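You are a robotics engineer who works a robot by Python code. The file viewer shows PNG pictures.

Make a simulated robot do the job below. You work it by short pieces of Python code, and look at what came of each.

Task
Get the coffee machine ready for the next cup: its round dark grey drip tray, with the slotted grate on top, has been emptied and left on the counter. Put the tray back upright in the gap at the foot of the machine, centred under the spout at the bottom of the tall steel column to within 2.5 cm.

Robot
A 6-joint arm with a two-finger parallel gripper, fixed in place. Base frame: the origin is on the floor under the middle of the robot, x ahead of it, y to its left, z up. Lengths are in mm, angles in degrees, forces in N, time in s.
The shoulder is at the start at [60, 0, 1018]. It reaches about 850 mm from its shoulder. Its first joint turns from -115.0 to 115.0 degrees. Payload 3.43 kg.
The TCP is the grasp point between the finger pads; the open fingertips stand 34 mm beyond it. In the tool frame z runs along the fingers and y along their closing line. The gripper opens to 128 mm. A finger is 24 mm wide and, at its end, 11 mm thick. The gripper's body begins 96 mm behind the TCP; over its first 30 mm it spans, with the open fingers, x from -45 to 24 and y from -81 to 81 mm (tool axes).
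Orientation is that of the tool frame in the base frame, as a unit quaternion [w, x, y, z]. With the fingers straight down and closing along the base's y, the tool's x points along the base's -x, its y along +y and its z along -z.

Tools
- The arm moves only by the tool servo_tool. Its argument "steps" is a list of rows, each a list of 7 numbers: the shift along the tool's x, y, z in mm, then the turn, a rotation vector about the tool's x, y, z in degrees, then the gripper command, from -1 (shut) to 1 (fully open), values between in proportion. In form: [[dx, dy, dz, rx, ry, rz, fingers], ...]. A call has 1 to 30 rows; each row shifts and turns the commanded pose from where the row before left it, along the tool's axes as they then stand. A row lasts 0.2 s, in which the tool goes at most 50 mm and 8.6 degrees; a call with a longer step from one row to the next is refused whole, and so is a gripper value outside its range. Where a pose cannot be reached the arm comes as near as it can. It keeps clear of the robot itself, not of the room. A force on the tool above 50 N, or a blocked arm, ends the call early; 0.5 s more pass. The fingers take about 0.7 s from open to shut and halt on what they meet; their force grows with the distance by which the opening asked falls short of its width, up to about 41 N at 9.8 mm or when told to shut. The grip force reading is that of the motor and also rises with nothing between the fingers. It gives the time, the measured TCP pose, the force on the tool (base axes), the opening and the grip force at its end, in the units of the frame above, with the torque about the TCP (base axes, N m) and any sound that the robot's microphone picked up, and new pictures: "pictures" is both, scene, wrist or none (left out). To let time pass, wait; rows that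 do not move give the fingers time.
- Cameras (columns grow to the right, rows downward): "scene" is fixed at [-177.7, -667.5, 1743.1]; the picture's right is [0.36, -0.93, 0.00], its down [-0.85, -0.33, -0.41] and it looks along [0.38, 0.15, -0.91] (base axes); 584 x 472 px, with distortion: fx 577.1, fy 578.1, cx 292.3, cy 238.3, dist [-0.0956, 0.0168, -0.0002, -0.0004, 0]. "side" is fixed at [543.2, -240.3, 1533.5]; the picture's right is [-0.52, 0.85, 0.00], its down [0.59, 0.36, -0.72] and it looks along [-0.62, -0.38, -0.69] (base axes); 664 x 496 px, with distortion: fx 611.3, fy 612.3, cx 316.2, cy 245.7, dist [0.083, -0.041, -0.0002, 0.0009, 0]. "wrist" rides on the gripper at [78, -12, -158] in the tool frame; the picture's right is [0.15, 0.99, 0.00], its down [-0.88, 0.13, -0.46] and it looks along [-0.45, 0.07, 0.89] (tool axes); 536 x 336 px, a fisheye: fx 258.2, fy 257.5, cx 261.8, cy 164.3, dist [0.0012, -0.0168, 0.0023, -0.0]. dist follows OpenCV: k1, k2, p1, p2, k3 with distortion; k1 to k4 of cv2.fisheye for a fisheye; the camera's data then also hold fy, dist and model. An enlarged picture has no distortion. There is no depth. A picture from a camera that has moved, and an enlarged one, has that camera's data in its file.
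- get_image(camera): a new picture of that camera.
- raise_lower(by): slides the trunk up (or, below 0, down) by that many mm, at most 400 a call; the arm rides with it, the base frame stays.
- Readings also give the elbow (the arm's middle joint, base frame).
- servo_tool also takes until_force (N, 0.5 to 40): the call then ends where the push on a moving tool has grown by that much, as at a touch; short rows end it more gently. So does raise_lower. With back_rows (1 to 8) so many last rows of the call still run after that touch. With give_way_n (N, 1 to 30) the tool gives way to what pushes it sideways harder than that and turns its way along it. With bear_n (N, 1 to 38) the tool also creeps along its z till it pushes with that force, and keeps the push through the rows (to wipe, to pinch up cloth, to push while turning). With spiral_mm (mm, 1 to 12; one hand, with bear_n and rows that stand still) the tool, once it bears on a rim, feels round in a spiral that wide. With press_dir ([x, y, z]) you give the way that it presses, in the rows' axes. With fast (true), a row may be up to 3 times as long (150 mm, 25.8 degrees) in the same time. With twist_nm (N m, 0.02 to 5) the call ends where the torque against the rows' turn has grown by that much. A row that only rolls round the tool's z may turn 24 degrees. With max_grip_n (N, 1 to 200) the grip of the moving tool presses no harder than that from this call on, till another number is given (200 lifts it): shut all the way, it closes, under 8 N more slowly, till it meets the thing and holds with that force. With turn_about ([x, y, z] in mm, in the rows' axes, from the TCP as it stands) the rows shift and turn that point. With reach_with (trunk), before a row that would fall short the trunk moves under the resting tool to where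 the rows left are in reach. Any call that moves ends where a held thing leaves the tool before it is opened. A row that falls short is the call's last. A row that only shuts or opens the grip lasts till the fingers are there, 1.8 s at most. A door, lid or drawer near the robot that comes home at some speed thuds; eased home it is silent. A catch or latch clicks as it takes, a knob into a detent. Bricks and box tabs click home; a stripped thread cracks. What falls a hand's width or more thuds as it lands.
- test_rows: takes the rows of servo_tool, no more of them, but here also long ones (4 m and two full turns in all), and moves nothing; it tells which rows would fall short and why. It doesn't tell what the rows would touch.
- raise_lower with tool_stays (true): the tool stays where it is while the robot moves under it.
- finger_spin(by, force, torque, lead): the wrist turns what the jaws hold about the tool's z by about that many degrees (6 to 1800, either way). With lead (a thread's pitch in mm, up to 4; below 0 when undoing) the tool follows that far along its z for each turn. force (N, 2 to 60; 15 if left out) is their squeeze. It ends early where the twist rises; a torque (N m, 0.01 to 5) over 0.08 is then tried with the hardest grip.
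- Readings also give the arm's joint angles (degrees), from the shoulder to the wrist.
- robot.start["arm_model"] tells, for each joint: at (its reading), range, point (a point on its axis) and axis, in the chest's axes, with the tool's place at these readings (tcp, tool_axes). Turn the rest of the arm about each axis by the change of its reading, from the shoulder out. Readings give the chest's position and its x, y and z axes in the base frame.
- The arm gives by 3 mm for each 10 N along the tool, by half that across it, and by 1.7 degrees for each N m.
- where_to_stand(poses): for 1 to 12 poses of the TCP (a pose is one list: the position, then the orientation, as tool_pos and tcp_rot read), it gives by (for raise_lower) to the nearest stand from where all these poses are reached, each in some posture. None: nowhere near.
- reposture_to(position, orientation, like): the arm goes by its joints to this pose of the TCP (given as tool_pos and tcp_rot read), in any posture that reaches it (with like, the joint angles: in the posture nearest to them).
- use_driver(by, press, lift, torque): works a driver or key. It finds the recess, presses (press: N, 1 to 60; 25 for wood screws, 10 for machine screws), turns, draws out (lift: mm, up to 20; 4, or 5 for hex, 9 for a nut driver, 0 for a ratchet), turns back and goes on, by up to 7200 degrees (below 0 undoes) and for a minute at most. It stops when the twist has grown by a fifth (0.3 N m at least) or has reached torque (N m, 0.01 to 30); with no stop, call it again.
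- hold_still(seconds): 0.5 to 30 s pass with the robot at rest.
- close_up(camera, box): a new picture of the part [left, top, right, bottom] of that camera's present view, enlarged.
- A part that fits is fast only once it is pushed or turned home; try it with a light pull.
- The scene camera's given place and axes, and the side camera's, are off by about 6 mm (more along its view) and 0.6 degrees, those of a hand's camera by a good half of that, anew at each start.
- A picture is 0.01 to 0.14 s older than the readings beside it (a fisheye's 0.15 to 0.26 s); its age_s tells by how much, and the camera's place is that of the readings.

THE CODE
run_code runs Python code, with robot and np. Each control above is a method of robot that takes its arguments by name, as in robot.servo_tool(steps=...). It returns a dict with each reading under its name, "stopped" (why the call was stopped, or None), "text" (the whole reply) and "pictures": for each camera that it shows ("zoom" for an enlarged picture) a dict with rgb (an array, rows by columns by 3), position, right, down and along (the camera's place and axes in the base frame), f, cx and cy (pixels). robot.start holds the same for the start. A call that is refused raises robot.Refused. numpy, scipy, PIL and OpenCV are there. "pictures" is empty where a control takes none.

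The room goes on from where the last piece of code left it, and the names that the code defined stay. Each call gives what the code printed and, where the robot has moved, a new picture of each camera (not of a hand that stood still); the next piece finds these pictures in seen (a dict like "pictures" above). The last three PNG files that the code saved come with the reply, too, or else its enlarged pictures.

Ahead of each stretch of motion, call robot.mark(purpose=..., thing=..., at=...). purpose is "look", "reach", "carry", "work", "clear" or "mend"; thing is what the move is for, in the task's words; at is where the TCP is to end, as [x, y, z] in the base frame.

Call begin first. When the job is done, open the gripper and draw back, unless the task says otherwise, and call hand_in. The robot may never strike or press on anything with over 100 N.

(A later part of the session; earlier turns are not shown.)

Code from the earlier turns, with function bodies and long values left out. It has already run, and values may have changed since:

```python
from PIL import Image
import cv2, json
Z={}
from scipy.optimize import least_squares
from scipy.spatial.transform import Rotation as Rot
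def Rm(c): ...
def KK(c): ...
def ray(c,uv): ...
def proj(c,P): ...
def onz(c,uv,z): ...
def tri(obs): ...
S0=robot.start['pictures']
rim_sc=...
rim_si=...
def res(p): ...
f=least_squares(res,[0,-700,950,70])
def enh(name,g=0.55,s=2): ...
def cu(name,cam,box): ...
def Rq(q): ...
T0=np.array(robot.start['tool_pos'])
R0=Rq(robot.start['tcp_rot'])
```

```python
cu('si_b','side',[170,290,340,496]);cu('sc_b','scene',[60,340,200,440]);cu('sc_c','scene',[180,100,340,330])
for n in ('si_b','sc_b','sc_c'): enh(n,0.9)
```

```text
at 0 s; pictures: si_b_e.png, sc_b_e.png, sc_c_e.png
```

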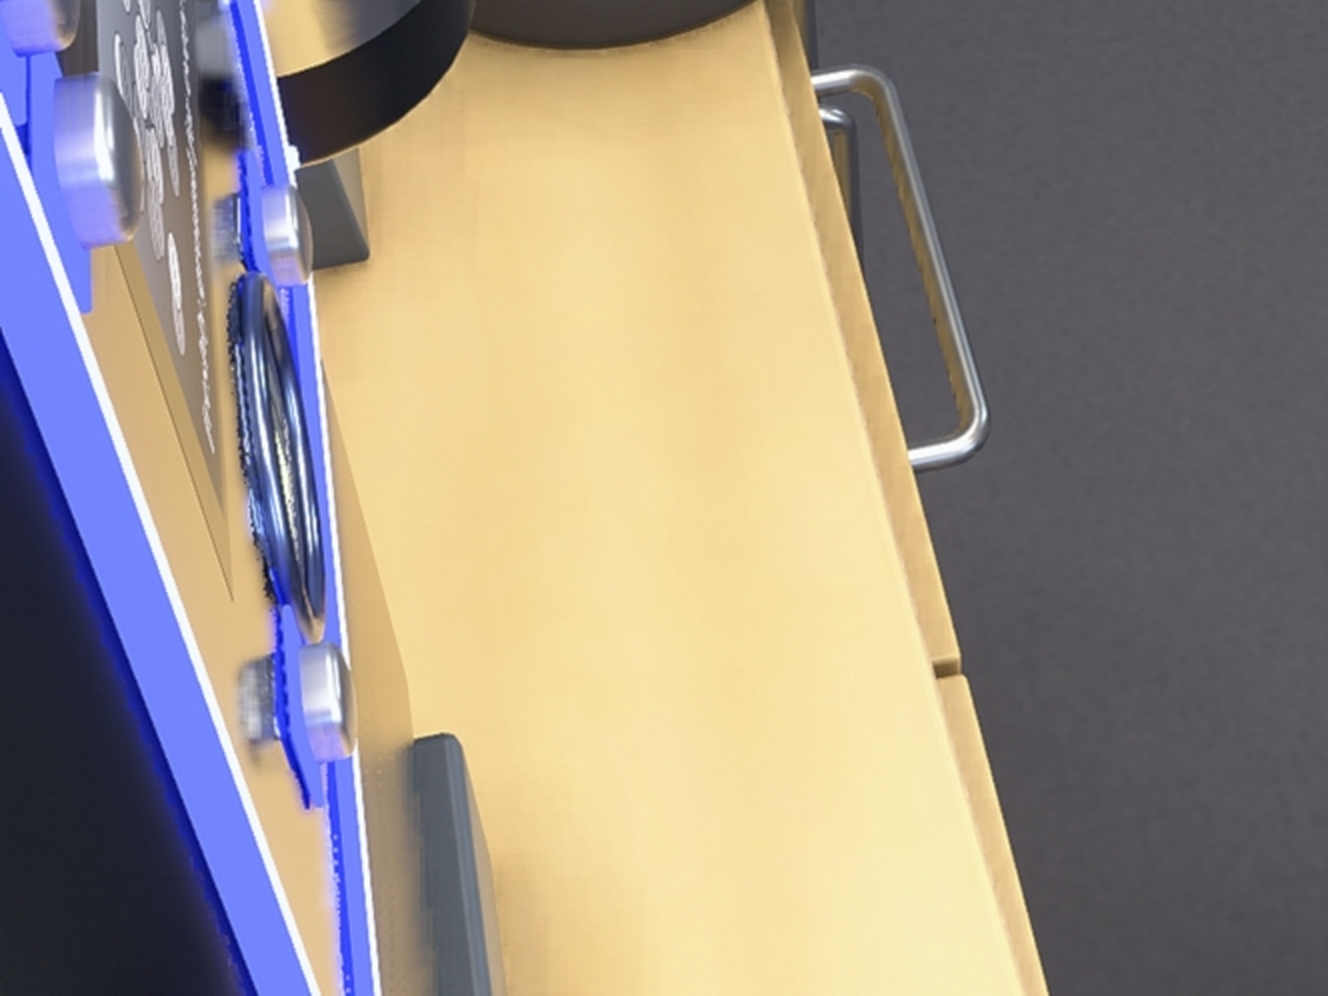

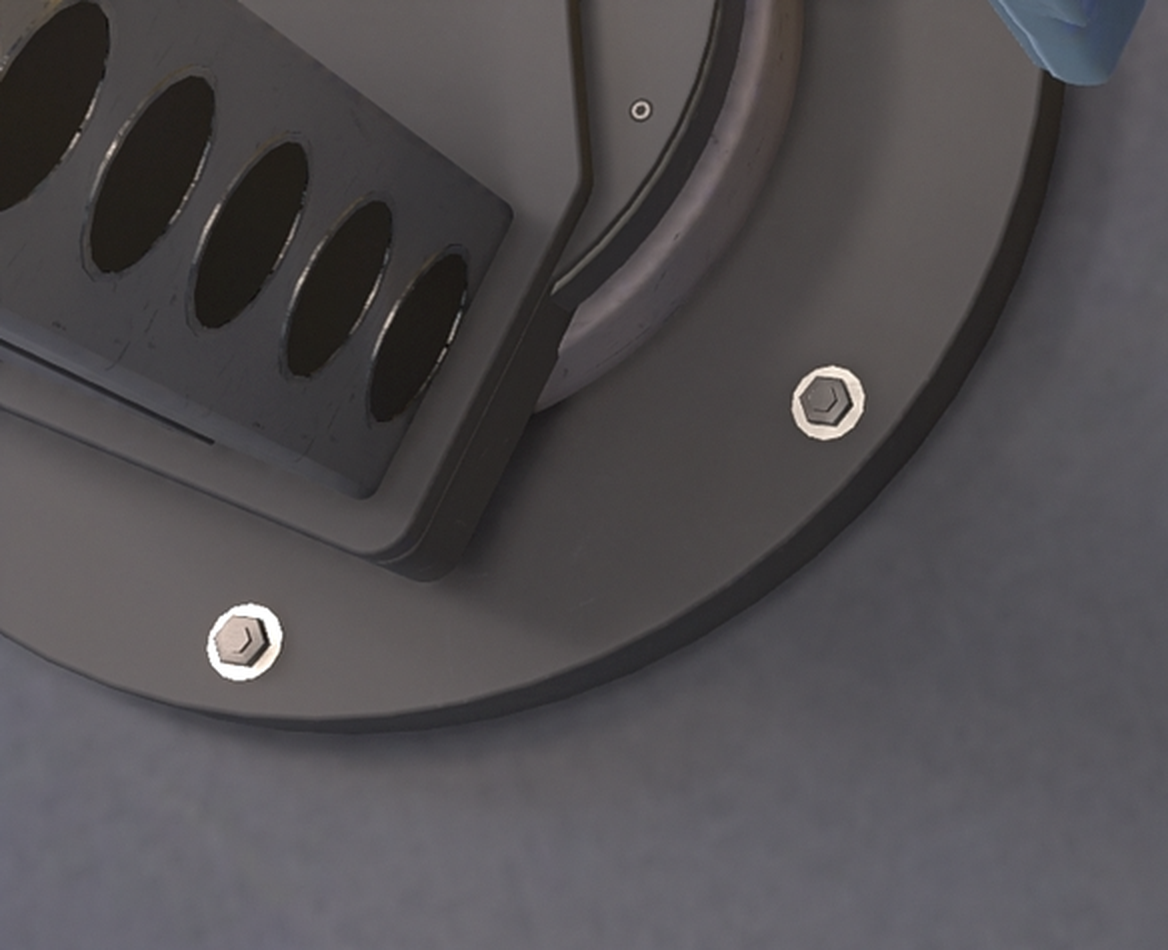

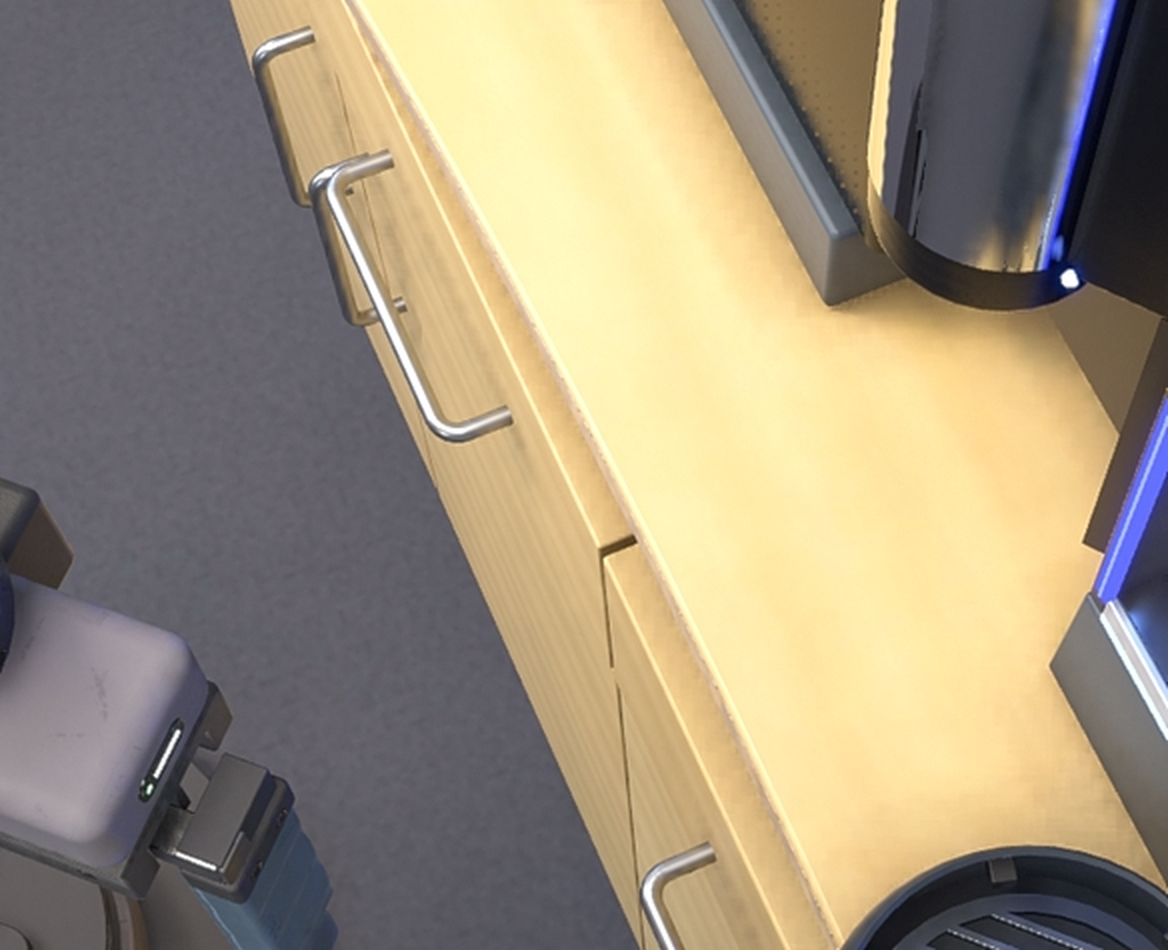

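```python
def h(u): return (np.array(u,float)-.5)/2
camof=lambda n:{'sc':0,'si':1,'wr':2}[n[:2]]
known=[('si_f',(-12,-64.1,34),(166,556)),('si_f',(12,-64.1,34),(232,487)),('si_f',(-12,64.1,34),(966,808)),('sc_f',(12,-64.1,34),(625,797)),
('wr_f',(-12,-64.1,34),(184,541)),('wr_f',(12,-64.1,34),(186,422)),('wr_f',(-12,64.1,34),(821,627)),('wr_f',(12,64.1,34),(855,523))]
known=[(n,T0+R0@np.array(p,float),h(u)) for n,p,u in known]
pts={
'L4':[('sc_tray2',h((663,801))),('si_tray2',h((598,91))),('wr_tray2',h((303,337)))],
'L5':[('sc_tray2',h((317,658))),('si_tray2',h((922,235))),('wr_tray2',h((660,400)))],
'L3':[('sc_tray2',h((944,572))),('wr_tray2',h((183,589)))],
'L2':[('sc_tray2',h((864,215))),('wr_tray2',h((401,873)))],
'gap':[('sc_c',h((603,553))),('si_b',h((962,668))),('wr_f',h((374,745)))],
'shelfA':[('sc_c',h((1051,665))),('si_b',h((369,260)))],
'shelfB':[('scene0',h((913,833))),('wr_tray',(43,189))],
'h1':[('sc_c',h((712,853))),('wr_f',h((262,537)))],
'h2':[('sc_c',h((509,415))),('wr_f',h((499,798)))],
'h3':[('sc_c',h((311,35))),('wr_f',h((683,851)))],
'b1':[('sc_b',h((828,402))),('wr_f',h((696,225)))],
'b2':[('sc_b',h((245,642))),('wr_f',h((868,104)))],
'b3':[('sc_b',h((640,109))),('wr_f',h((770,305)))],
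'plT':[('sc_c',h((838,236))),('si_b',h((455,738)))],
}
del pts['h3']
Z['scene0']=S0['scene'];Z['side0']=S0['side'];Z['wrist0']=S0['wrist']
def adj(c,x):
    c=dict(c); Rr=Rot.from_rotvec(np.radians(x[3:])).as_matrix()
    c['position']=c['position']+x[:3]
    for k in('right','down','along'): c[k]=Rr@c[k]
    return c
names=list(pts)
P0=np.array([tri([(Z[n],u) for n,u in pts[k]])[0] for k in names])
def err(c,P,u,s):
    d=ray(c,u)[0]; v=P-c['position']; return (v-d*(v@d))/s
def res(x):
    C=x[:18].reshape(3,6);P=x[18:].reshape(-1,3);o=[]
    o+=list((C/np.array([[4]*3+[.4]*3,[4]*3+[.4]*3,[2.2]*3+[.22]*3])).ravel())
    for n,p,u in known:o+=list(err(adj(Z[n],C[camof(n)]),p,u,0.8))
    for k,p in zip(names,P):
        for n,u in pts[k]:o+=list(err(adj(Z[n],C[camof(n)]),p,u,0.8))
    return np.array(o)
f=least_squares(res,np.r_[np.zeros(18),P0.ravel()])
CAL=f.x[:18].reshape(3,6)
with np.printoptions(precision=2): print(CAL, np.abs(f.fun[18:]).max())
def C(n): return adj(Z[n],CAL[camof(n)])
for k in names: print(k,tri([(C(n),u) for n,u in pts[k]]))
rim_sc=h([(570,39),(700,57),(820,115),(920,210),(985,330),(1005,450),(988,570),(930,690),(820,790),(700,828),(600,833),(480,808),(360,735),(270,630),(220,520),(206,400),(235,270),(310,155),(430,72)])
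rim_si=h([(230,140),(330,88),(450,53),(570,41),(700,52),(820,90),(910,145),(975,230),(996,330),(965,450),(880,545),(760,613),(620,655),(480,667),(340,652)])
rim_wr=h([(121,520),(135,440),(190,350),(280,302),(380,289),(500,303),(620,355),(730,435),(820,550),(865,680),(520,965),(400,920),(280,840),(190,740),(135,620)])
def res2(p):
    out=[]
    for c,u in ((C('sc_tray2'),rim_sc),(C('si_tray2'),rim_si),(C('wr_tray2'),rim_wr)):
        P=onz(c,u,p[2]); out+=list(np.linalg.norm(P[:,:2]-p[:2],axis=1)-p[3])
    return out
g=least_squares(res2,[0,-700,950,70]);print('rim',g.x,np.round(g.fun,1))
print('bolts',onz(C('wr_f'),h([(868,104),(696,225),(696,410),(843,481),(1003,385)]),20))
```

```text
[[-7.61  4.25 -1.88 -0.21  0.2  -0.16]
 [ 1.21 -5.23  0.26 -0.39 -0.08  0.26]
 [ 5.02 -4.48 -4.06  0.02  0.09  0.22]] 1.074358469084089
L4 (array([ -35. , -739. ,  907.1]), [0.4, 0.2, 0.3])
L5 (array([ -33.1, -671.8,  906.6]), [0.3, 0.2, 0.4])
L3 (array([  22.4, -775.2,  905.8]), [0.4, 0.4])
L2 (array([  82.7, -742.2,  905.7]), [0.1, 0.1])
gap (array([ 188.7, -469.9,  807.9]), [0.4, 0.4, 0.7])
shelfA (array([ 189.2, -666.4,  853.2]), [0.0, 0.0])
shelfB (array([  -6.2, -860.8,  853.5]), [0.9, 0.9])
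h1 (array([ 103. , -553.2,  729.2]), [0.5, 0.5])
h2 (array([ 273.2, -383.6,  727. ]), [0.3, 0.3])
b1 (array([ -58.8, -209.8,   81.1]), [0.2, 0.2])
b2 (array([-203.4,  -58.2,   81.8]), [0.5, 0.5])
b3 (array([  -0. , -132.3,  176.1]), [0.0, 0.0])
plT (array([ 313.7, -527.7,  910.3]), [0.4, 0.4])
rim [  25.  -707.5  912.    74.4] [ 0.2  0.1  0.1  0.2  0.5  0.2 -0.1  0.2  0.6 -0.4 -0.6 -0.4 -0.9 -1.  -0.6 -0.4 -0.5 -0.4 -0.3 -0.5 -0.1  0.3  0.4  0.6  0.5  0.8  0.3  0.   1.1
  1.1  0.5  0.1 -0.2  0.  -0.2  0.   0.7  0.  -0.6 -0.1 -0.2  0.4  0.4 -0.3 -0.1 -0.7 -0.3  0.2 -0.3]
bolts [[-205.7  -38.8   20. ]
 [ -54.5 -197.8   20. ]
 [ 158.8 -146.    20. ]
 [ 221.9   65.6   20. ]
 [  71.   225.2   20. ]]
at 0 s; pictures: none, as the robot has not moved
```

```python
U=np.array([1,1,0])/2**.5;V=np.array([1,-1,0])/2**.5;W=np.array([0,0,1.])
B=np.array([U,V,W])
uvz=lambda P:np.array(P)@B.T
xyz=lambda p:np.array(p,float)@B
zc=853.2
print('tray',uvz([25,-707.5,912]))
print('plinth bottom corner, side',uvz(onz(C('sc_col'),[(92,302),(196,264),(0,143)],zc)))
print('back wall',uvz(onz(C('sc_col'),[(384,304),(483,474)],zc)),uvz(onz(C('sc_gap'),[(325,174),(367,250)],zc)))
print('right wall',uvz(onz(C('sc_gap'),[(345,320),(358,326)],zc)))
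print('counter edge',uvz(onz(C('sc_c'),h([(358,0),(640,540),(838,925)]),zc)),uvz(onz(C('si_b'),h([(765,20),(925,668),(1008,990)]),zc)))
# tray bottom
Pb=onz(C('si_tray2'),h([(320,931),(420,957),(540,966),(680,947),(800,910),(900,855)]),zc)
print('bottom r',np.linalg.norm(Pb[:,:2]-[25,-707.5],axis=1))
# column: bottom edge and band edge
cb_sc=[(146,170),(160,218),(196,263),(240,291),(285,304),(330,309),(380,303),(420,287),(438,273)]
cb_si=[(308,269),(350,256),(400,229),(440,195),(470,155),(486,110)]
ct_sc=[(147,120),(165,165),(200,207),(250,238),(300,252),(340,255),(385,251)]
ct_si=[(288,178),(330,166),(380,141),(430,101),(465,55),(478,15)]
for a,b in((cb_sc,cb_si),(ct_sc,ct_si)):
    def r3(p):
        out=[]
        for c,u in ((C('sc_col'),a),(C('si_col'),b)):
            P=onz(c,u,p[2]); out+=list(np.linalg.norm(P[:,:2]-p[:2],axis=1)-p[3])
        return out
    g=least_squares(r3,[260,-600,1050,45]);print('col',g.x,uvz(g.x[:3]),np.round(g.fun,1))
```

```text
tray [-482.6  518.   912. ]
plinth bottom corner, side [[-151.4  594.2  853.2]
 [-152.4  630.6  853.2]
 [ -85.2  592.3  853.2]]
back wall [[-190.1  678.9  853.2]
 [-256.8  679.   853.2]] [[-193.2  680.1  853.2]
 [-255.6  678.9  853.2]]
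right wall [[-294.7  641.9  853.2]
 [-301.9  647.6  853.2]]
counter edge [[  82.9  466.4  853.2]
 [-219.   476.1  853.2]
 [-399.3  480.8  853.2]] [[-400.4  479.4  853.2]
 [-175.8  480.8  853.2]
 [ -90.7  480.6  853.2]]
bottom r [81.5 82.  82.5 82.4 83.1 83.4]
col [ 256.1 -598.3 1059.2   42.9] [-241.9  604.1 1059.2] [ 0.7  0.9  0.7  0.4 -0.3 -0.2  0.   0.1 -0.3  0.6  0.4 -0.3 -0.8 -0.9 -0.9]
col [ 255.6 -598.2 1087.8   44.5] [-242.2  603.7 1087.8] [ 0.9  0.7  0.7  0.4 -0.1 -0.4 -0.2  0.5  0.4 -0.2 -0.8 -0.8 -1. ]
at 0 s; pictures: none, as the robot has not moved
```

```python
def ortho(c,z,ur=(-700,100),vr=(400,750),s=1.6):
    uu,vv=np.meshgrid(np.arange(ur[1],ur[0],-1/s),np.arange(vr[1],vr[0],-1/s))
    P=xyz(np.c_[uu.ravel(),vv.ravel(),np.full(uu.size,z)])
    q=proj(c,P).astype(np.float32)
    im=cv2.remap(c['rgb'],q[:,0].reshape(uu.shape),q[:,1].reshape(uu.shape),cv2.INTER_CUBIC)
    for u in range(ur[0]//50*50,ur[1],50):
        x=int((ur[1]-u)*s); cv2.putText(im,str(u),(x,12),0,.4,(255,0,0),1)
        for v in range(vr[0]//50*50,vr[1],50):
            y=int((vr[1]-v)*s); cv2.drawMarker(im,(x,y),(255,0,0),0,7,1);cv2.putText(im,str(v),(0,y),0,.4,(255,0,0),1)
    return im
Image.fromarray(np.vstack([ortho(C(n),zc) for n in('scene0','side0','wrist0')])).save('ortho.png')
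```

```text
at 0 s; pictures: ortho.png
```

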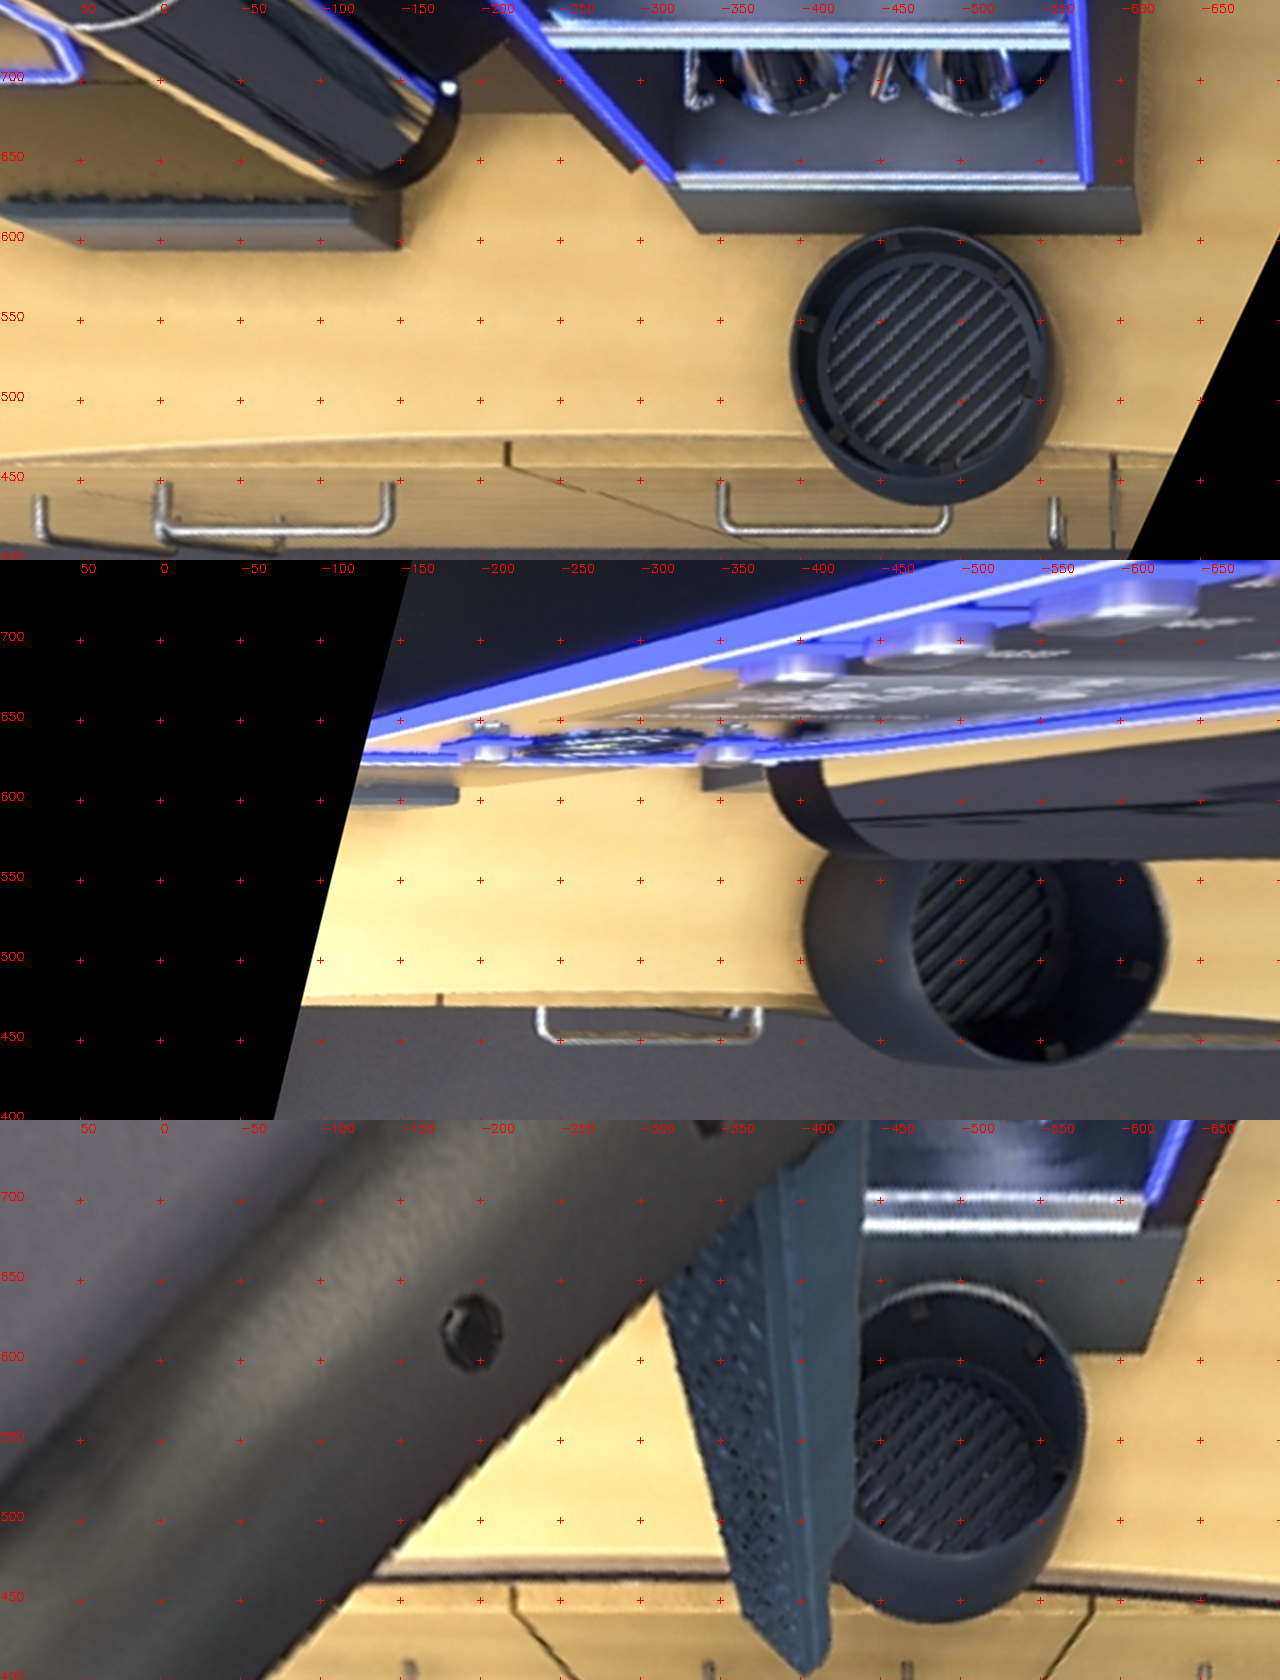

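```python
TC=np.array([25,-707.5])
def fitc(obs,z0,r0):
    def r3(p):
        out=[]
        for n,u in obs:
            P=onz(C(n),h(u),p[2]); out+=list(np.linalg.norm(P[:,:2]-p[:2],axis=1)-p[3])
        return out
    g=least_squares(r3,[25,-707,z0,r0]);return g.x,np.round(g.fun,1)
print('floor',fitc([('sc_tray2',[(600,98),(720,135),(820,205),(930,360),(965,480)]),('si_tray2',[(275,352),(400,295),(600,258),(760,277),(890,330)]),('wr_tray2',[(297,380),(285,470),(310,590),(380,710),(480,805),(600,870)])],870,76))
print('grate inner',fitc([('sc_tray2',[(505,170),(424,199),(365,238),(324,285),(293,337),(274,392),(265,453),(271,520),(295,596),(831,296),(877,376),(899,446),(902,512),(892,573),(871,631),(839,683),(793,731)]),('si_tray2',[(325,374),(390,343),(467,320),(571,307)]),('wr_tray2',[(384,388),(354,436),(343,485),(341,534),(351,585),(372,636),(406,689),(455,742),(530,798)])],870,60))
sil=h([(992,275),(1015,335),(1033,395),(1050,465),(1063,535),(1066,580),(1060,630),(1035,700)])
for z in range(912,850,-6):
    s=np.vstack([np.linspace(a,b,20) for a,b in zip(sil[:-1],sil[1:])])
    print(z,np.linalg.norm(onz(C('si_tray2'),s,z)[:,:2]-TC,axis=1).min().round(1))
```

```text
floor (array([  24.7, -706.4,  858.9,   79. ]), array([ 0.1, -0. , -0.6, -0.7,  0.3, -0.4, -0.5,  0.4, -0. , -0.3,  0.8,  0.3, -0.1, -0.1,  0.1,  0.7]))
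grate inner (array([  27.1, -709.3,  863. ,   62.2]), array([-0.2, -0.2,  0.1, -0.1,  0. ,  0.1,  0.3,  0. , -0.1, -0.2, -0.2,  0.3,  0.1, -0.1, -0.1, -0.1,  0. , -0.4, -0.3, -0.1,  0.3, -0.2,  0.1,
       -0.1,  0.3,  0.4,  0.3,  0.1, -0.2,  0.1]))
912 74.7
906 75.9
900 77.3
894 78.7
888 79.8
882 80.9
876 81.7
870 82.5
864 83.2
858 83.8
852 82.6
at 0 s; pictures: none, as the robot has not moved
```

```python
def grasp_pose(cen,az,dz=0,tilt=40,lean=10,r=72,t0=4,zt=907):
    a=np.radians(az);l=np.radians(lean);k=np.radians(tilt)
    rad=np.array([np.cos(a),np.sin(a),0]);t=np.array([np.sin(a),-np.cos(a),0])
    s=-rad*np.sin(l)+W*np.cos(l)
    z=-(s*np.cos(k)+t*np.sin(k));x=t*np.cos(k)-s*np.sin(k);y=np.cross(z,x)
    return np.array([cen[0],cen[1],zt+dz])+rad*r+t*t0,np.c_[x,y,z]
def rows_of(p,R,poses):
    rows=[]
    for q,Q,gq in poses:
        rows.append([*(R.T@(q-p)),*np.degrees(Rot.from_matrix(R.T@Q).as_rotvec()),gq]);p,R=q,Q
    return [[float(x) for x in r] for r in rows]
def slerp(A,Bm,s): return A@Rot.from_rotvec(Rot.from_matrix(A.T@Bm).as_rotvec()*s).as_matrix()
def prof(n,ramp=3):
    w=np.array([min(1,(i+1)/(ramp+.5),(n-i)/(ramp+.5)) for i in range(n)]);return np.cumsum(w)/w.sum()
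def pose(r): return np.array(r['tool_pos'],float),Rq(r['tcp_rot'])
gw=lambda w:w/64-1
TC=np.array([24.8,-707.2])
Pg,Rg=grasp_pose(TC,178.5)
Ppre=Pg-Rg[:,2]*75
ctrl=Pg-Rg[:,2]*200
path=[((1-s)**2*T0+2*s*(1-s)*ctrl+s*s*Ppre,slerp(R0,Rg,s),1+(gw(40)-1)*s) for s in prof(16)]
rows1=rows_of(T0,R0,path)
print(Pg,Ppre,np.abs(np.array(rows1)).max(0),max(np.linalg.norm(r[3:6]) for r in rows1))
print(robot.test_rows(steps=rows1)['text'])
goal=xyz([-243,590,0])
seq=[(Ppre,Rg,0),(Pg,Rg,0),(*grasp_pose(xyz([-470,505,0]),180,25),0),(*grasp_pose(xyz([-250,505,0]),195,25),0),(*grasp_pose(goal,195,0),0)]
print(robot.test_rows(steps=rows_of(T0,R0,seq))['text'])
# clearance of hand from the column at the goal
import itertools
def hand_pts():
    o=[]
    for (x0,x1,y0,y1,z0,z1) in [(-45,24,-81,81,-126,-96),(-50,45,-75,75,-190,-126),(-55,55,-55,55,-300,-190),(55,105,-35,15,-200,-140)]:
        o+=list(itertools.product(np.linspace(x0,x1,7),np.linspace(y0,y1,9),np.linspace(z0,z1,7)))
    return np.array(o)
HP=hand_pts()
for az in (178.5,190,195,200,210):
    p,R=grasp_pose(goal,az,12);q=uvz(p+HP@R.T)
    d=np.hypot(np.maximum(np.hypot(q[:,0]+242,q[:,1]-604)-45,0),np.maximum(1059-q[:,2],0))
    print(az,uvz(p),'column clearance',d.min().round(),'max v',q[q[:,1].argmax()])
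```

```text
[ -47.1 -701.3  907. ] [ -35.8 -653.4  963.6] [ 9.4 16.4 19.2  2.9  1.7  6.2  1. ] 7.0863191745483105
every row is in reach
every row is in reach
178.5 [-289.7  535.   919. ] column clearance 23.0 max v [-202.7  587.  1005.8]
190 [-299.7  545.4  919. ] column clearance 25.0 max v [-204.1  579.1 1005.8]
195 [-303.4  550.5  919. ] column clearance 25.0 max v [-205.2  575.7 1005.8]
200 [-306.6  555.9  919. ] column clearance 26.0 max v [-206.6  572.5 1005.8]
210 [-311.5  567.5  919. ] column clearance 26.0 max v [-210.2  566.4 1005.8]
at 0 s; pictures: scene, wrist, side
```

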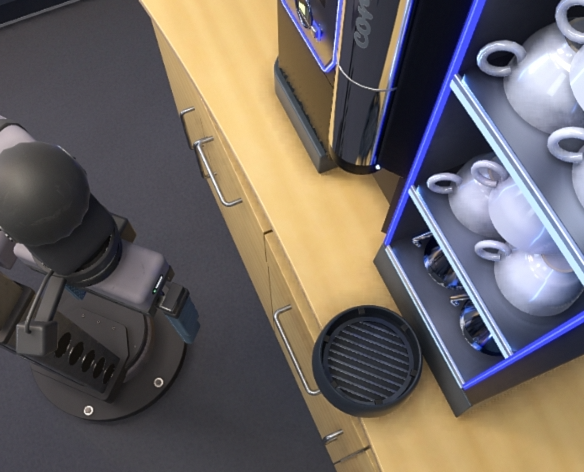

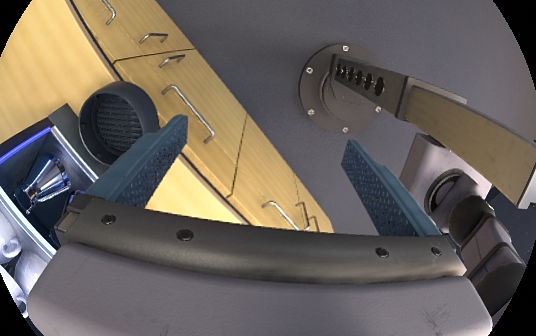

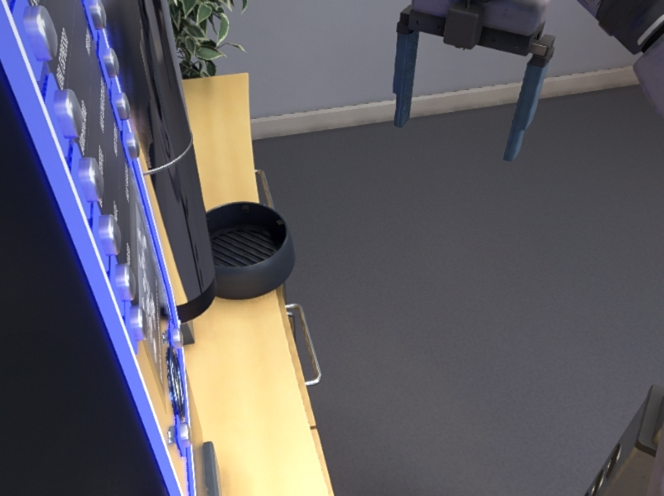

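```python
robot.mark(purpose='reach',thing='drip tray',at=Pg.tolist())
r=robot.servo_tool(steps=rows1);print(r['text'])
```

```text
time: 3.6
tool_pos: [-36.4, -655.8, 963.5]
tcp_rot: [0.18, 0.65, 0.674, -0.303]
force: [0.0, -0.2, 0.3]
torque: [0.02, -0.02, -0.01]
width: 41.3
grip_force: 0.1
joint angles: [96.6, 36.5, 0.0, 76.0, -9.8, 26.8, -1.6]
elbow: [34.1, -202.6, 1233.8]
joints allow a turn about the tool's z of: [170.0, -170.0]
trunk travel left (down, up): [-698.0, 292.0]
chest position: [0.5, -0.7, 1017.5]
chest axes: [[1.0, 0.0, 0.0001], [0.0, 1.0, 0.0], [-0.0001, 0.0, 1.0]]
at 4 s; pictures: scene, wrist, side
```

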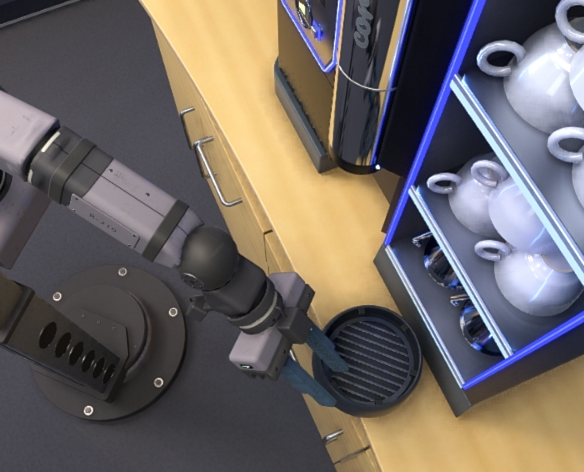

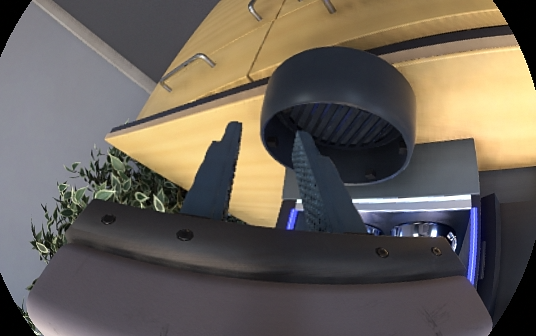

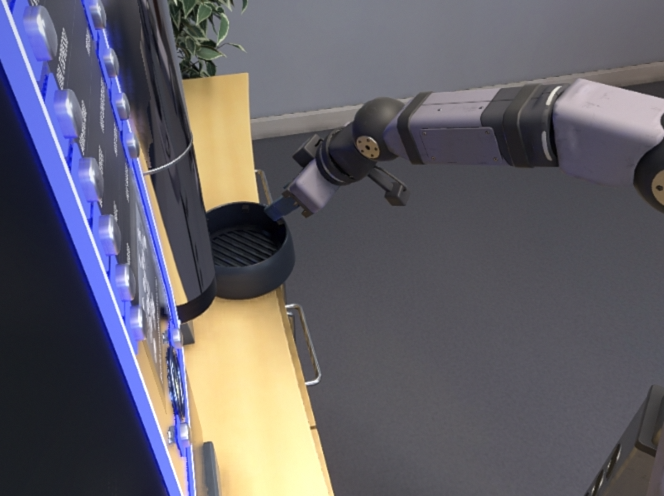

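```python
CALW=np.r_[R0.T@CAL[2,:3],R0.T@CAL[2,3:]]
WR={}
def cu(name,cam,box):
    rr=robot.close_up(camera=cam,box=box); Z[name]=rr['pictures']['zoom']; WR[name]=pose(r)[1]
def C(n):
    if camof(n)==2 and n in WR: return adj(Z[n],np.r_[WR[n]@CALW[:3],WR[n]@CALW[3:]])
    return adj(Z[n],CAL[camof(n)])
def circ(c,rad,z,n=72):
    a=np.linspace(0,2*np.pi,n,endpoint=False);return np.c_[c[0]+rad*np.cos(a),c[1]+rad*np.sin(a),np.full(n,z)]
def over(name,sets,g=0.6):
    im=Z[name]['rgb']; im=(255*(im/255.)**g).astype(np.uint8); im=cv2.resize(im,None,fx=2,fy=2,interpolation=cv2.INTER_CUBIC)
    for P,col in sets:
        for q in proj(C(name),P)*2+.5:
            if abs(q).max()<5000: cv2.circle(im,tuple(int(round(x)) for x in q),2,col,-1)
    Image.fromarray(im).save(name+'_o.png')
def tips(r):
    p,R=pose(r);w=r['width']/2
    return p+np.array([[x,y,34] for x in(-12,12) for y in(-w,w)])@R.T
cu('wr_1','wrist',[200,30,430,230]);cu('sc_1','scene',[270,295,430,425])
for n in('wr_1','sc_1'): over(n,[(circ(TC,74.4,912),(255,0,0)),(tips(r),(0,255,0)),(Pg[None],(255,255,0))])
```

```text
at 4 s; pictures: wr_1_o.png, sc_1_o.png
```

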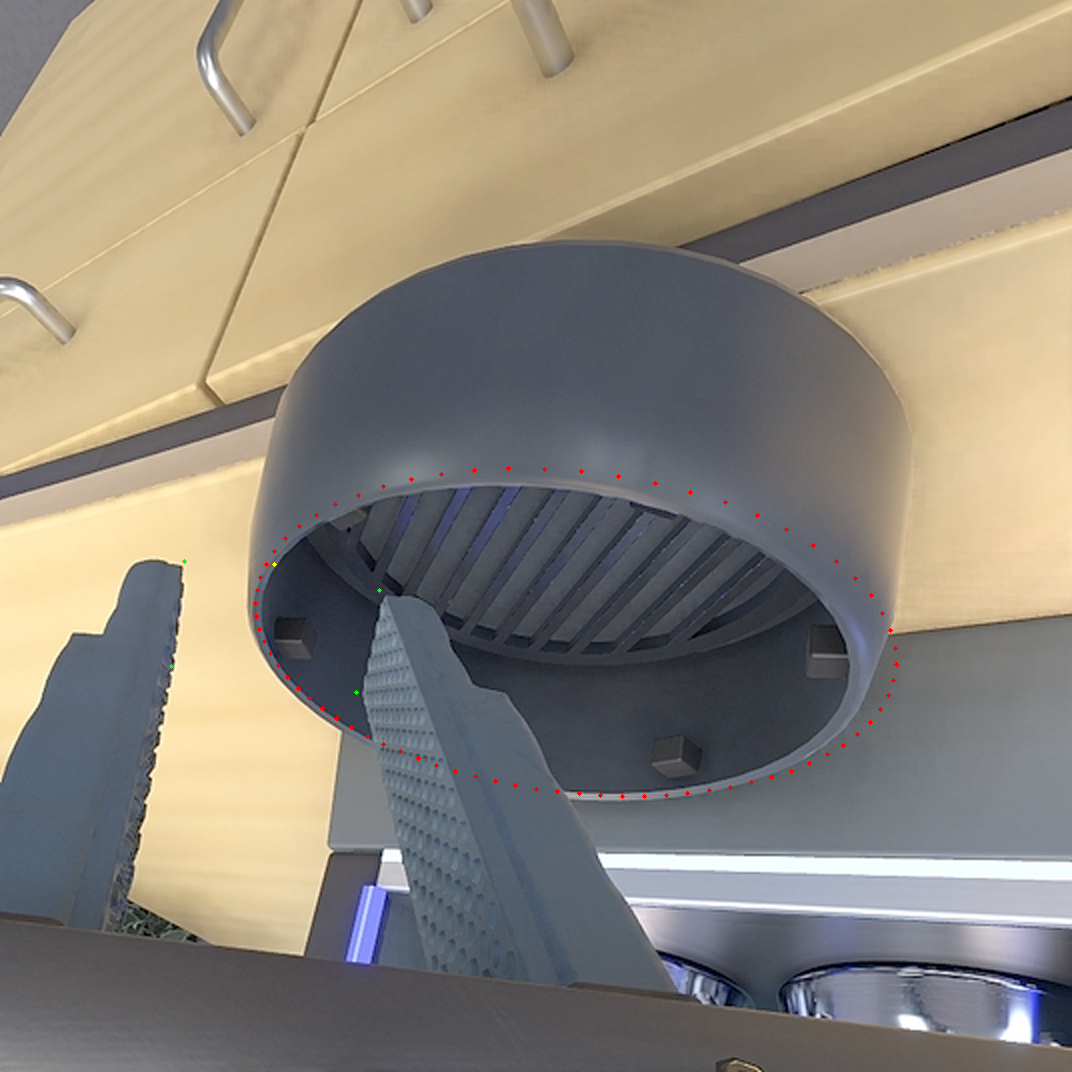

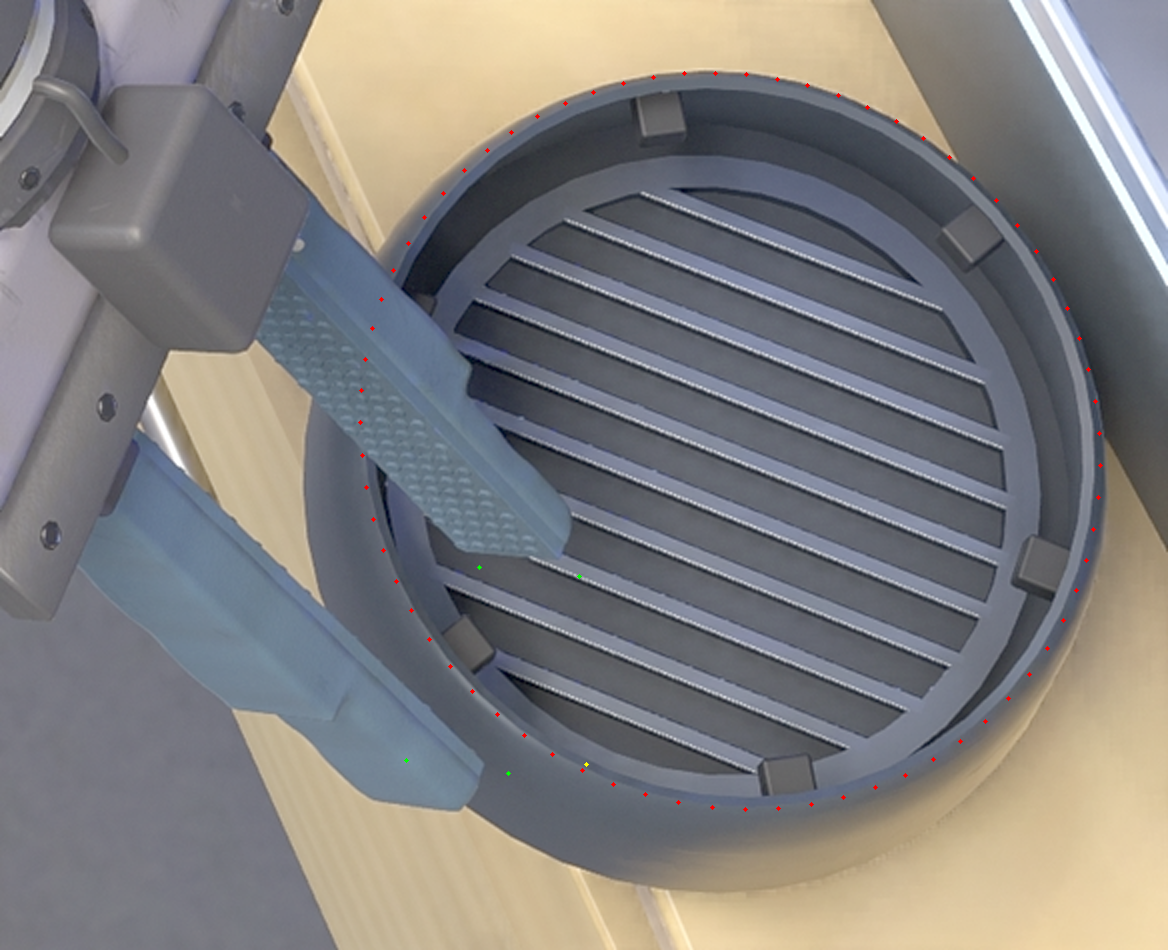

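```python
p1,R1=pose(r)
for n in ('wr_f','wr_tray','wr_tray2','wrist0'): WR[n]=R0
w=r['width']/2
print(proj(C('sc_1'),tips(r))*2)
k2=[('sc_1',(-12,w,34),(560,560)),('sc_1',(12,w,34),(461,551)),('sc_1',(-12,-w,34),(483,765)),
    ('wr_1',(12,-w,34),(182,566)),('wr_1',(12,w,34),(385,595)),('wr_1',(-12,w,34),(362,697))]
known+= [(n,p1+R1@np.array(p,float),h(u)) for n,p,u in k2]
pts['L4'].append(('wr_1',h((292,650))));pts['L3'].append(('wr_1',h((677,766))));pts['L2'].append(('wr_1',h((827,665))))
pts['shelfB'].append(('wr_1',h((341,716))))
pts['shelfB'].pop()
pts['h0']=[('wr_tray2',h((1028,360))),('wr_1',h((557,66)))]
pts['h4']=[('wr_tray2',h((977,117))),('wr_1',h((247,130))),('scene0',h((683,863)))]
def CC(n,Cx):
    if camof(n)==2: return adj(Z[n],np.r_[WR[n]@Cx[2,:3],WR[n]@Cx[2,3:]])
    return adj(Z[n],Cx[camof(n)])
def BA():
    global CAL
    names=list(pts)
    P0=np.array([tri([(Z[n],u) for n,u in pts[k]])[0] for k in names])
    def res(x):
        Cx=x[:18].reshape(3,6);P=x[18:].reshape(-1,3);o=[]
        o+=list((Cx/np.array([[4]*3+[.4]*3,[4]*3+[.4]*3,[2.2]*3+[.22]*3])).ravel())
        for n,p,u in known:o+=list(err(CC(n,Cx),p,u,1.0))
        for k,p in zip(names,P):
            for n,u in pts[k]:o+=list(err(CC(n,Cx),p,u,0.8))
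        return np.array(o)
    f=least_squares(res,np.r_[np.zeros(18),P0.ravel()]);CAL=f.x[:18].reshape(3,6)
    with np.printoptions(precision=2): print(CAL, np.linalg.norm(f.fun[18:18+3*len(known)].reshape(-1,3),axis=1))
    for k in names:
        t=tri([(C(n),u) for n,u in pts[k]]);print(k,t,uvz(t[0]))
def C(n): return CC(n,CAL)
BA()
```

```text
[[507.3 772. ]
 [578.7 575. ]
 [405.7 759. ]
 [478.4 566.2]]
[[  7.97  17.22 -26.57  -1.08   0.87   0.39]
 [ -6.07  -7.15  -8.87  -0.4    0.21   0.35]
 [-17.96  -1.29  24.96   1.56   1.17  -0.74]] [ 0.62  0.46  0.22  3.57  4.32  5.23  9.66 10.17  8.36  7.43  8.29  3.66  4.88  3.68]
L4 (array([ -35.5, -732.7,  911.9]), [2.0, 1.2, 3.7, 5.9]) [-543.2  493.   911.9]
L5 (array([ -32.2, -667.6,  910.8]), [1.7, 1.0, 1.6]) [-494.8  449.3  910.8]
L3 (array([  41.1, -767.6,  896.3]), [15.1, 15.7, 30.1]) [-513.7  571.8  896.3]
L2 (array([  94.9, -743.7,  872.3]), [4.9, 13.2, 9.9]) [-458.8  593.   872.3]
gap (array([ 179.6, -473.6,  802.9]), [1.9, 1.5, 2.3]) [-207.9  461.9  802.9]
shelfA (array([ 182.9, -663.4,  853.7]), [0.7, 0.7]) [-339.8  598.4  853.7]
shelfB (array([  -3.8, -852.7,  858.2]), [0.1, 0.1]) [-605.6  600.3  858.2]
h1 (array([  94.3, -556.9,  737.7]), [0.7, 0.7]) [-327.1  460.5  737.7]
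h2 (array([ 259. , -392.4,  722.8]), [3.0, 3.0]) [-94.3 460.6 722.8]
b1 (array([ -80.7, -274.2,  256.4]), [1.0, 1.0]) [-251.   136.8  256.4]
b2 (array([-204.1, -155.8,  287.7]), [3.9, 3.9]) [-254.5  -34.2  287.7]
b3 (array([ -34.5, -218.2,  378.9]), [2.2, 2.2]) [-178.7  129.9  378.9]
plT (array([ 303.7, -527.8,  904.3]), [1.1, 1.1]) [-158.5  588.   904.3]
h0 (array([ -25. , -640.2,  809.6]), [2.6, 2.6]) [-470.4  435.   809.6]
h4 (array([ -81.7, -689.2,  774.9]), [25.7, 17.1, 19.8]) [-545.1  429.6  774.9]
at 4 s; pictures: none, as the robot has not moved
```

```python
pts['L3'].pop();pts['L2'].pop();pts['L2'].append(('wr_1',h((677,766))))
pts['L1']=[('sc_tray2',h((526,85))),('wr_1',h((827,665)))]
pts['h4']=[('wr_tray2',h((977,117))),('wr_1',h((421,15))),('scene0',h((683,863)))]
BA()
g=least_squares(res2,[0,-700,950,70]);print('rim',g.x,np.abs(g.fun).max())
for a,b in((cb_sc,cb_si),(ct_sc,ct_si)):
    g2=least_squares(r3,[260,-600,1050,45]);print('col',g2.x,uvz(g2.x[:3]),np.abs(g2.fun).max())
```

```text
[[-7.66  4.15  3.62 -0.48  0.35 -0.21]
 [ 2.89 -2.58  1.87 -0.77 -0.2   0.2 ]
 [-4.12 -3.55  1.35  0.34  0.27 -0.1 ]] [1.01 0.76 1.02 2.11 1.54 1.68 1.36 1.   0.47 0.49 1.85 0.79 1.58 1.6 ]
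L4 (array([ -36.8, -743.7,  906.2]), [0.5, 0.3, 1.0, 1.0]) [-551.9  499.9  906.2]
L5 (array([ -34.3, -675.9,  905.7]), [0.2, 0.6, 0.6]) [-502.2  453.7  905.7]
L3 (array([  21.2, -780. ,  906.5]), [0.5, 0.5]) [-536.6  566.5  906.5]
L2 (array([  81.8, -747.1,  905.4]), [0.3, 0.6, 0.9]) [-470.4  586.1  905.4]
gap (array([ 189.2, -473.2,  805.1]), [0.4, 0.5, 0.9]) [-200.8  468.4  805.1]
shelfA (array([ 189.3, -671. ,  851.9]), [0.0, 0.0]) [-340.6  608.3  851.9]
shelfB (array([  -8. , -866.3,  854.8]), [1.1, 1.1]) [-618.2  606.9  854.8]
h1 (array([ 102.5, -557.4,  726.1]), [0.6, 0.6]) [-321.7  466.6  726.1]
h2 (array([ 273.8, -386.8,  723.3]), [0.5, 0.5]) [-79.9 467.1 723.3]
b1 (array([ -62.5, -215.7,   76.8]), [0.3, 0.3]) [-196.7  108.3   76.8]
b2 (array([-207.4,  -63.6,   77.8]), [0.4, 0.4]) [-191.6 -101.7   77.8]
b3 (array([  -2.9, -136.9,  169.9]), [0.2, 0.2]) [-98.9  94.8 169.9]
plT (array([ 314.7, -531.2,  908.5]), [0.4, 0.4]) [-153.1  598.1  908.5]
h0 (array([ -11.5, -668.8,  733.7]), [0.5, 0.5]) [-481.   464.8  733.7]
h4 (array([ -61.7, -721.4,  630.3]), [0.6, 1.2, 1.3]) [-553.7  466.5  630.3]
L1 (array([  82.3, -678.6,  905.9]), [1.0, 1.0]) [-421.6  538.   905.9]
rim [  24.2 -712.   911.4   75.1] 1.7264388299648203
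col [ 257.1 -601.2 1059.4   43.5] [-243.3  606.9 1059.4] 0.5548066062720025
col [ 256.5 -600.7 1088.    44.7] [-243.4  606.2 1088. ] 0.5076061944535155
at 4 s; pictures: none, as the robot has not moved
```

```python
TC=np.array([23.8,-711.8])
Pg,Rg=grasp_pose(TC,178.5,zt=906.5)
p,R=pose(r)
rows=rows_of(p,R,[(p+(Pg-p)*s,slerp(R,Rg,s),gw(40)) for s in prof(8,2)])
r=robot.servo_tool(steps=rows,until_force=6);print(r['text'],Pg)
cu('wr_2','wrist',[180,50,480,260]);cu('sc_2','scene',[270,295,430,425])
for n in('wr_2','sc_2'): over(n,[(circ(TC,74.4,911.5),(255,0,0)),(tips(r),(0,255,0))])
```

```text
time: 7.1
tool_pos: [-45.8, -704.6, 904.7]
tcp_rot: [0.179, 0.649, 0.675, -0.302]
force: [-0.5, 0.5, -0.4]
torque: [0.03, 0.02, 0.0]
width: 41.3
grip_force: 0.2
joint angles: [97.1, 51.5, 0.0, 60.5, -8.9, 27.4, -2.9]
elbow: [27.3, -251.9, 1174.7]
joints allow a turn about the tool's z of: [170.0, -170.0]
trunk travel left (down, up): [-698.0, 292.0]
chest position: [0.6, -0.7, 1017.6]
chest axes: [[1.0, 0.0, 0.0], [0.0, 1.0, 0.0], [0.0, 0.0, 1.0]] [ -48.1 -705.9  906.5]
at 7 s; pictures: scene, wrist, side, wr_2_o.png, sc_2_o.png
```

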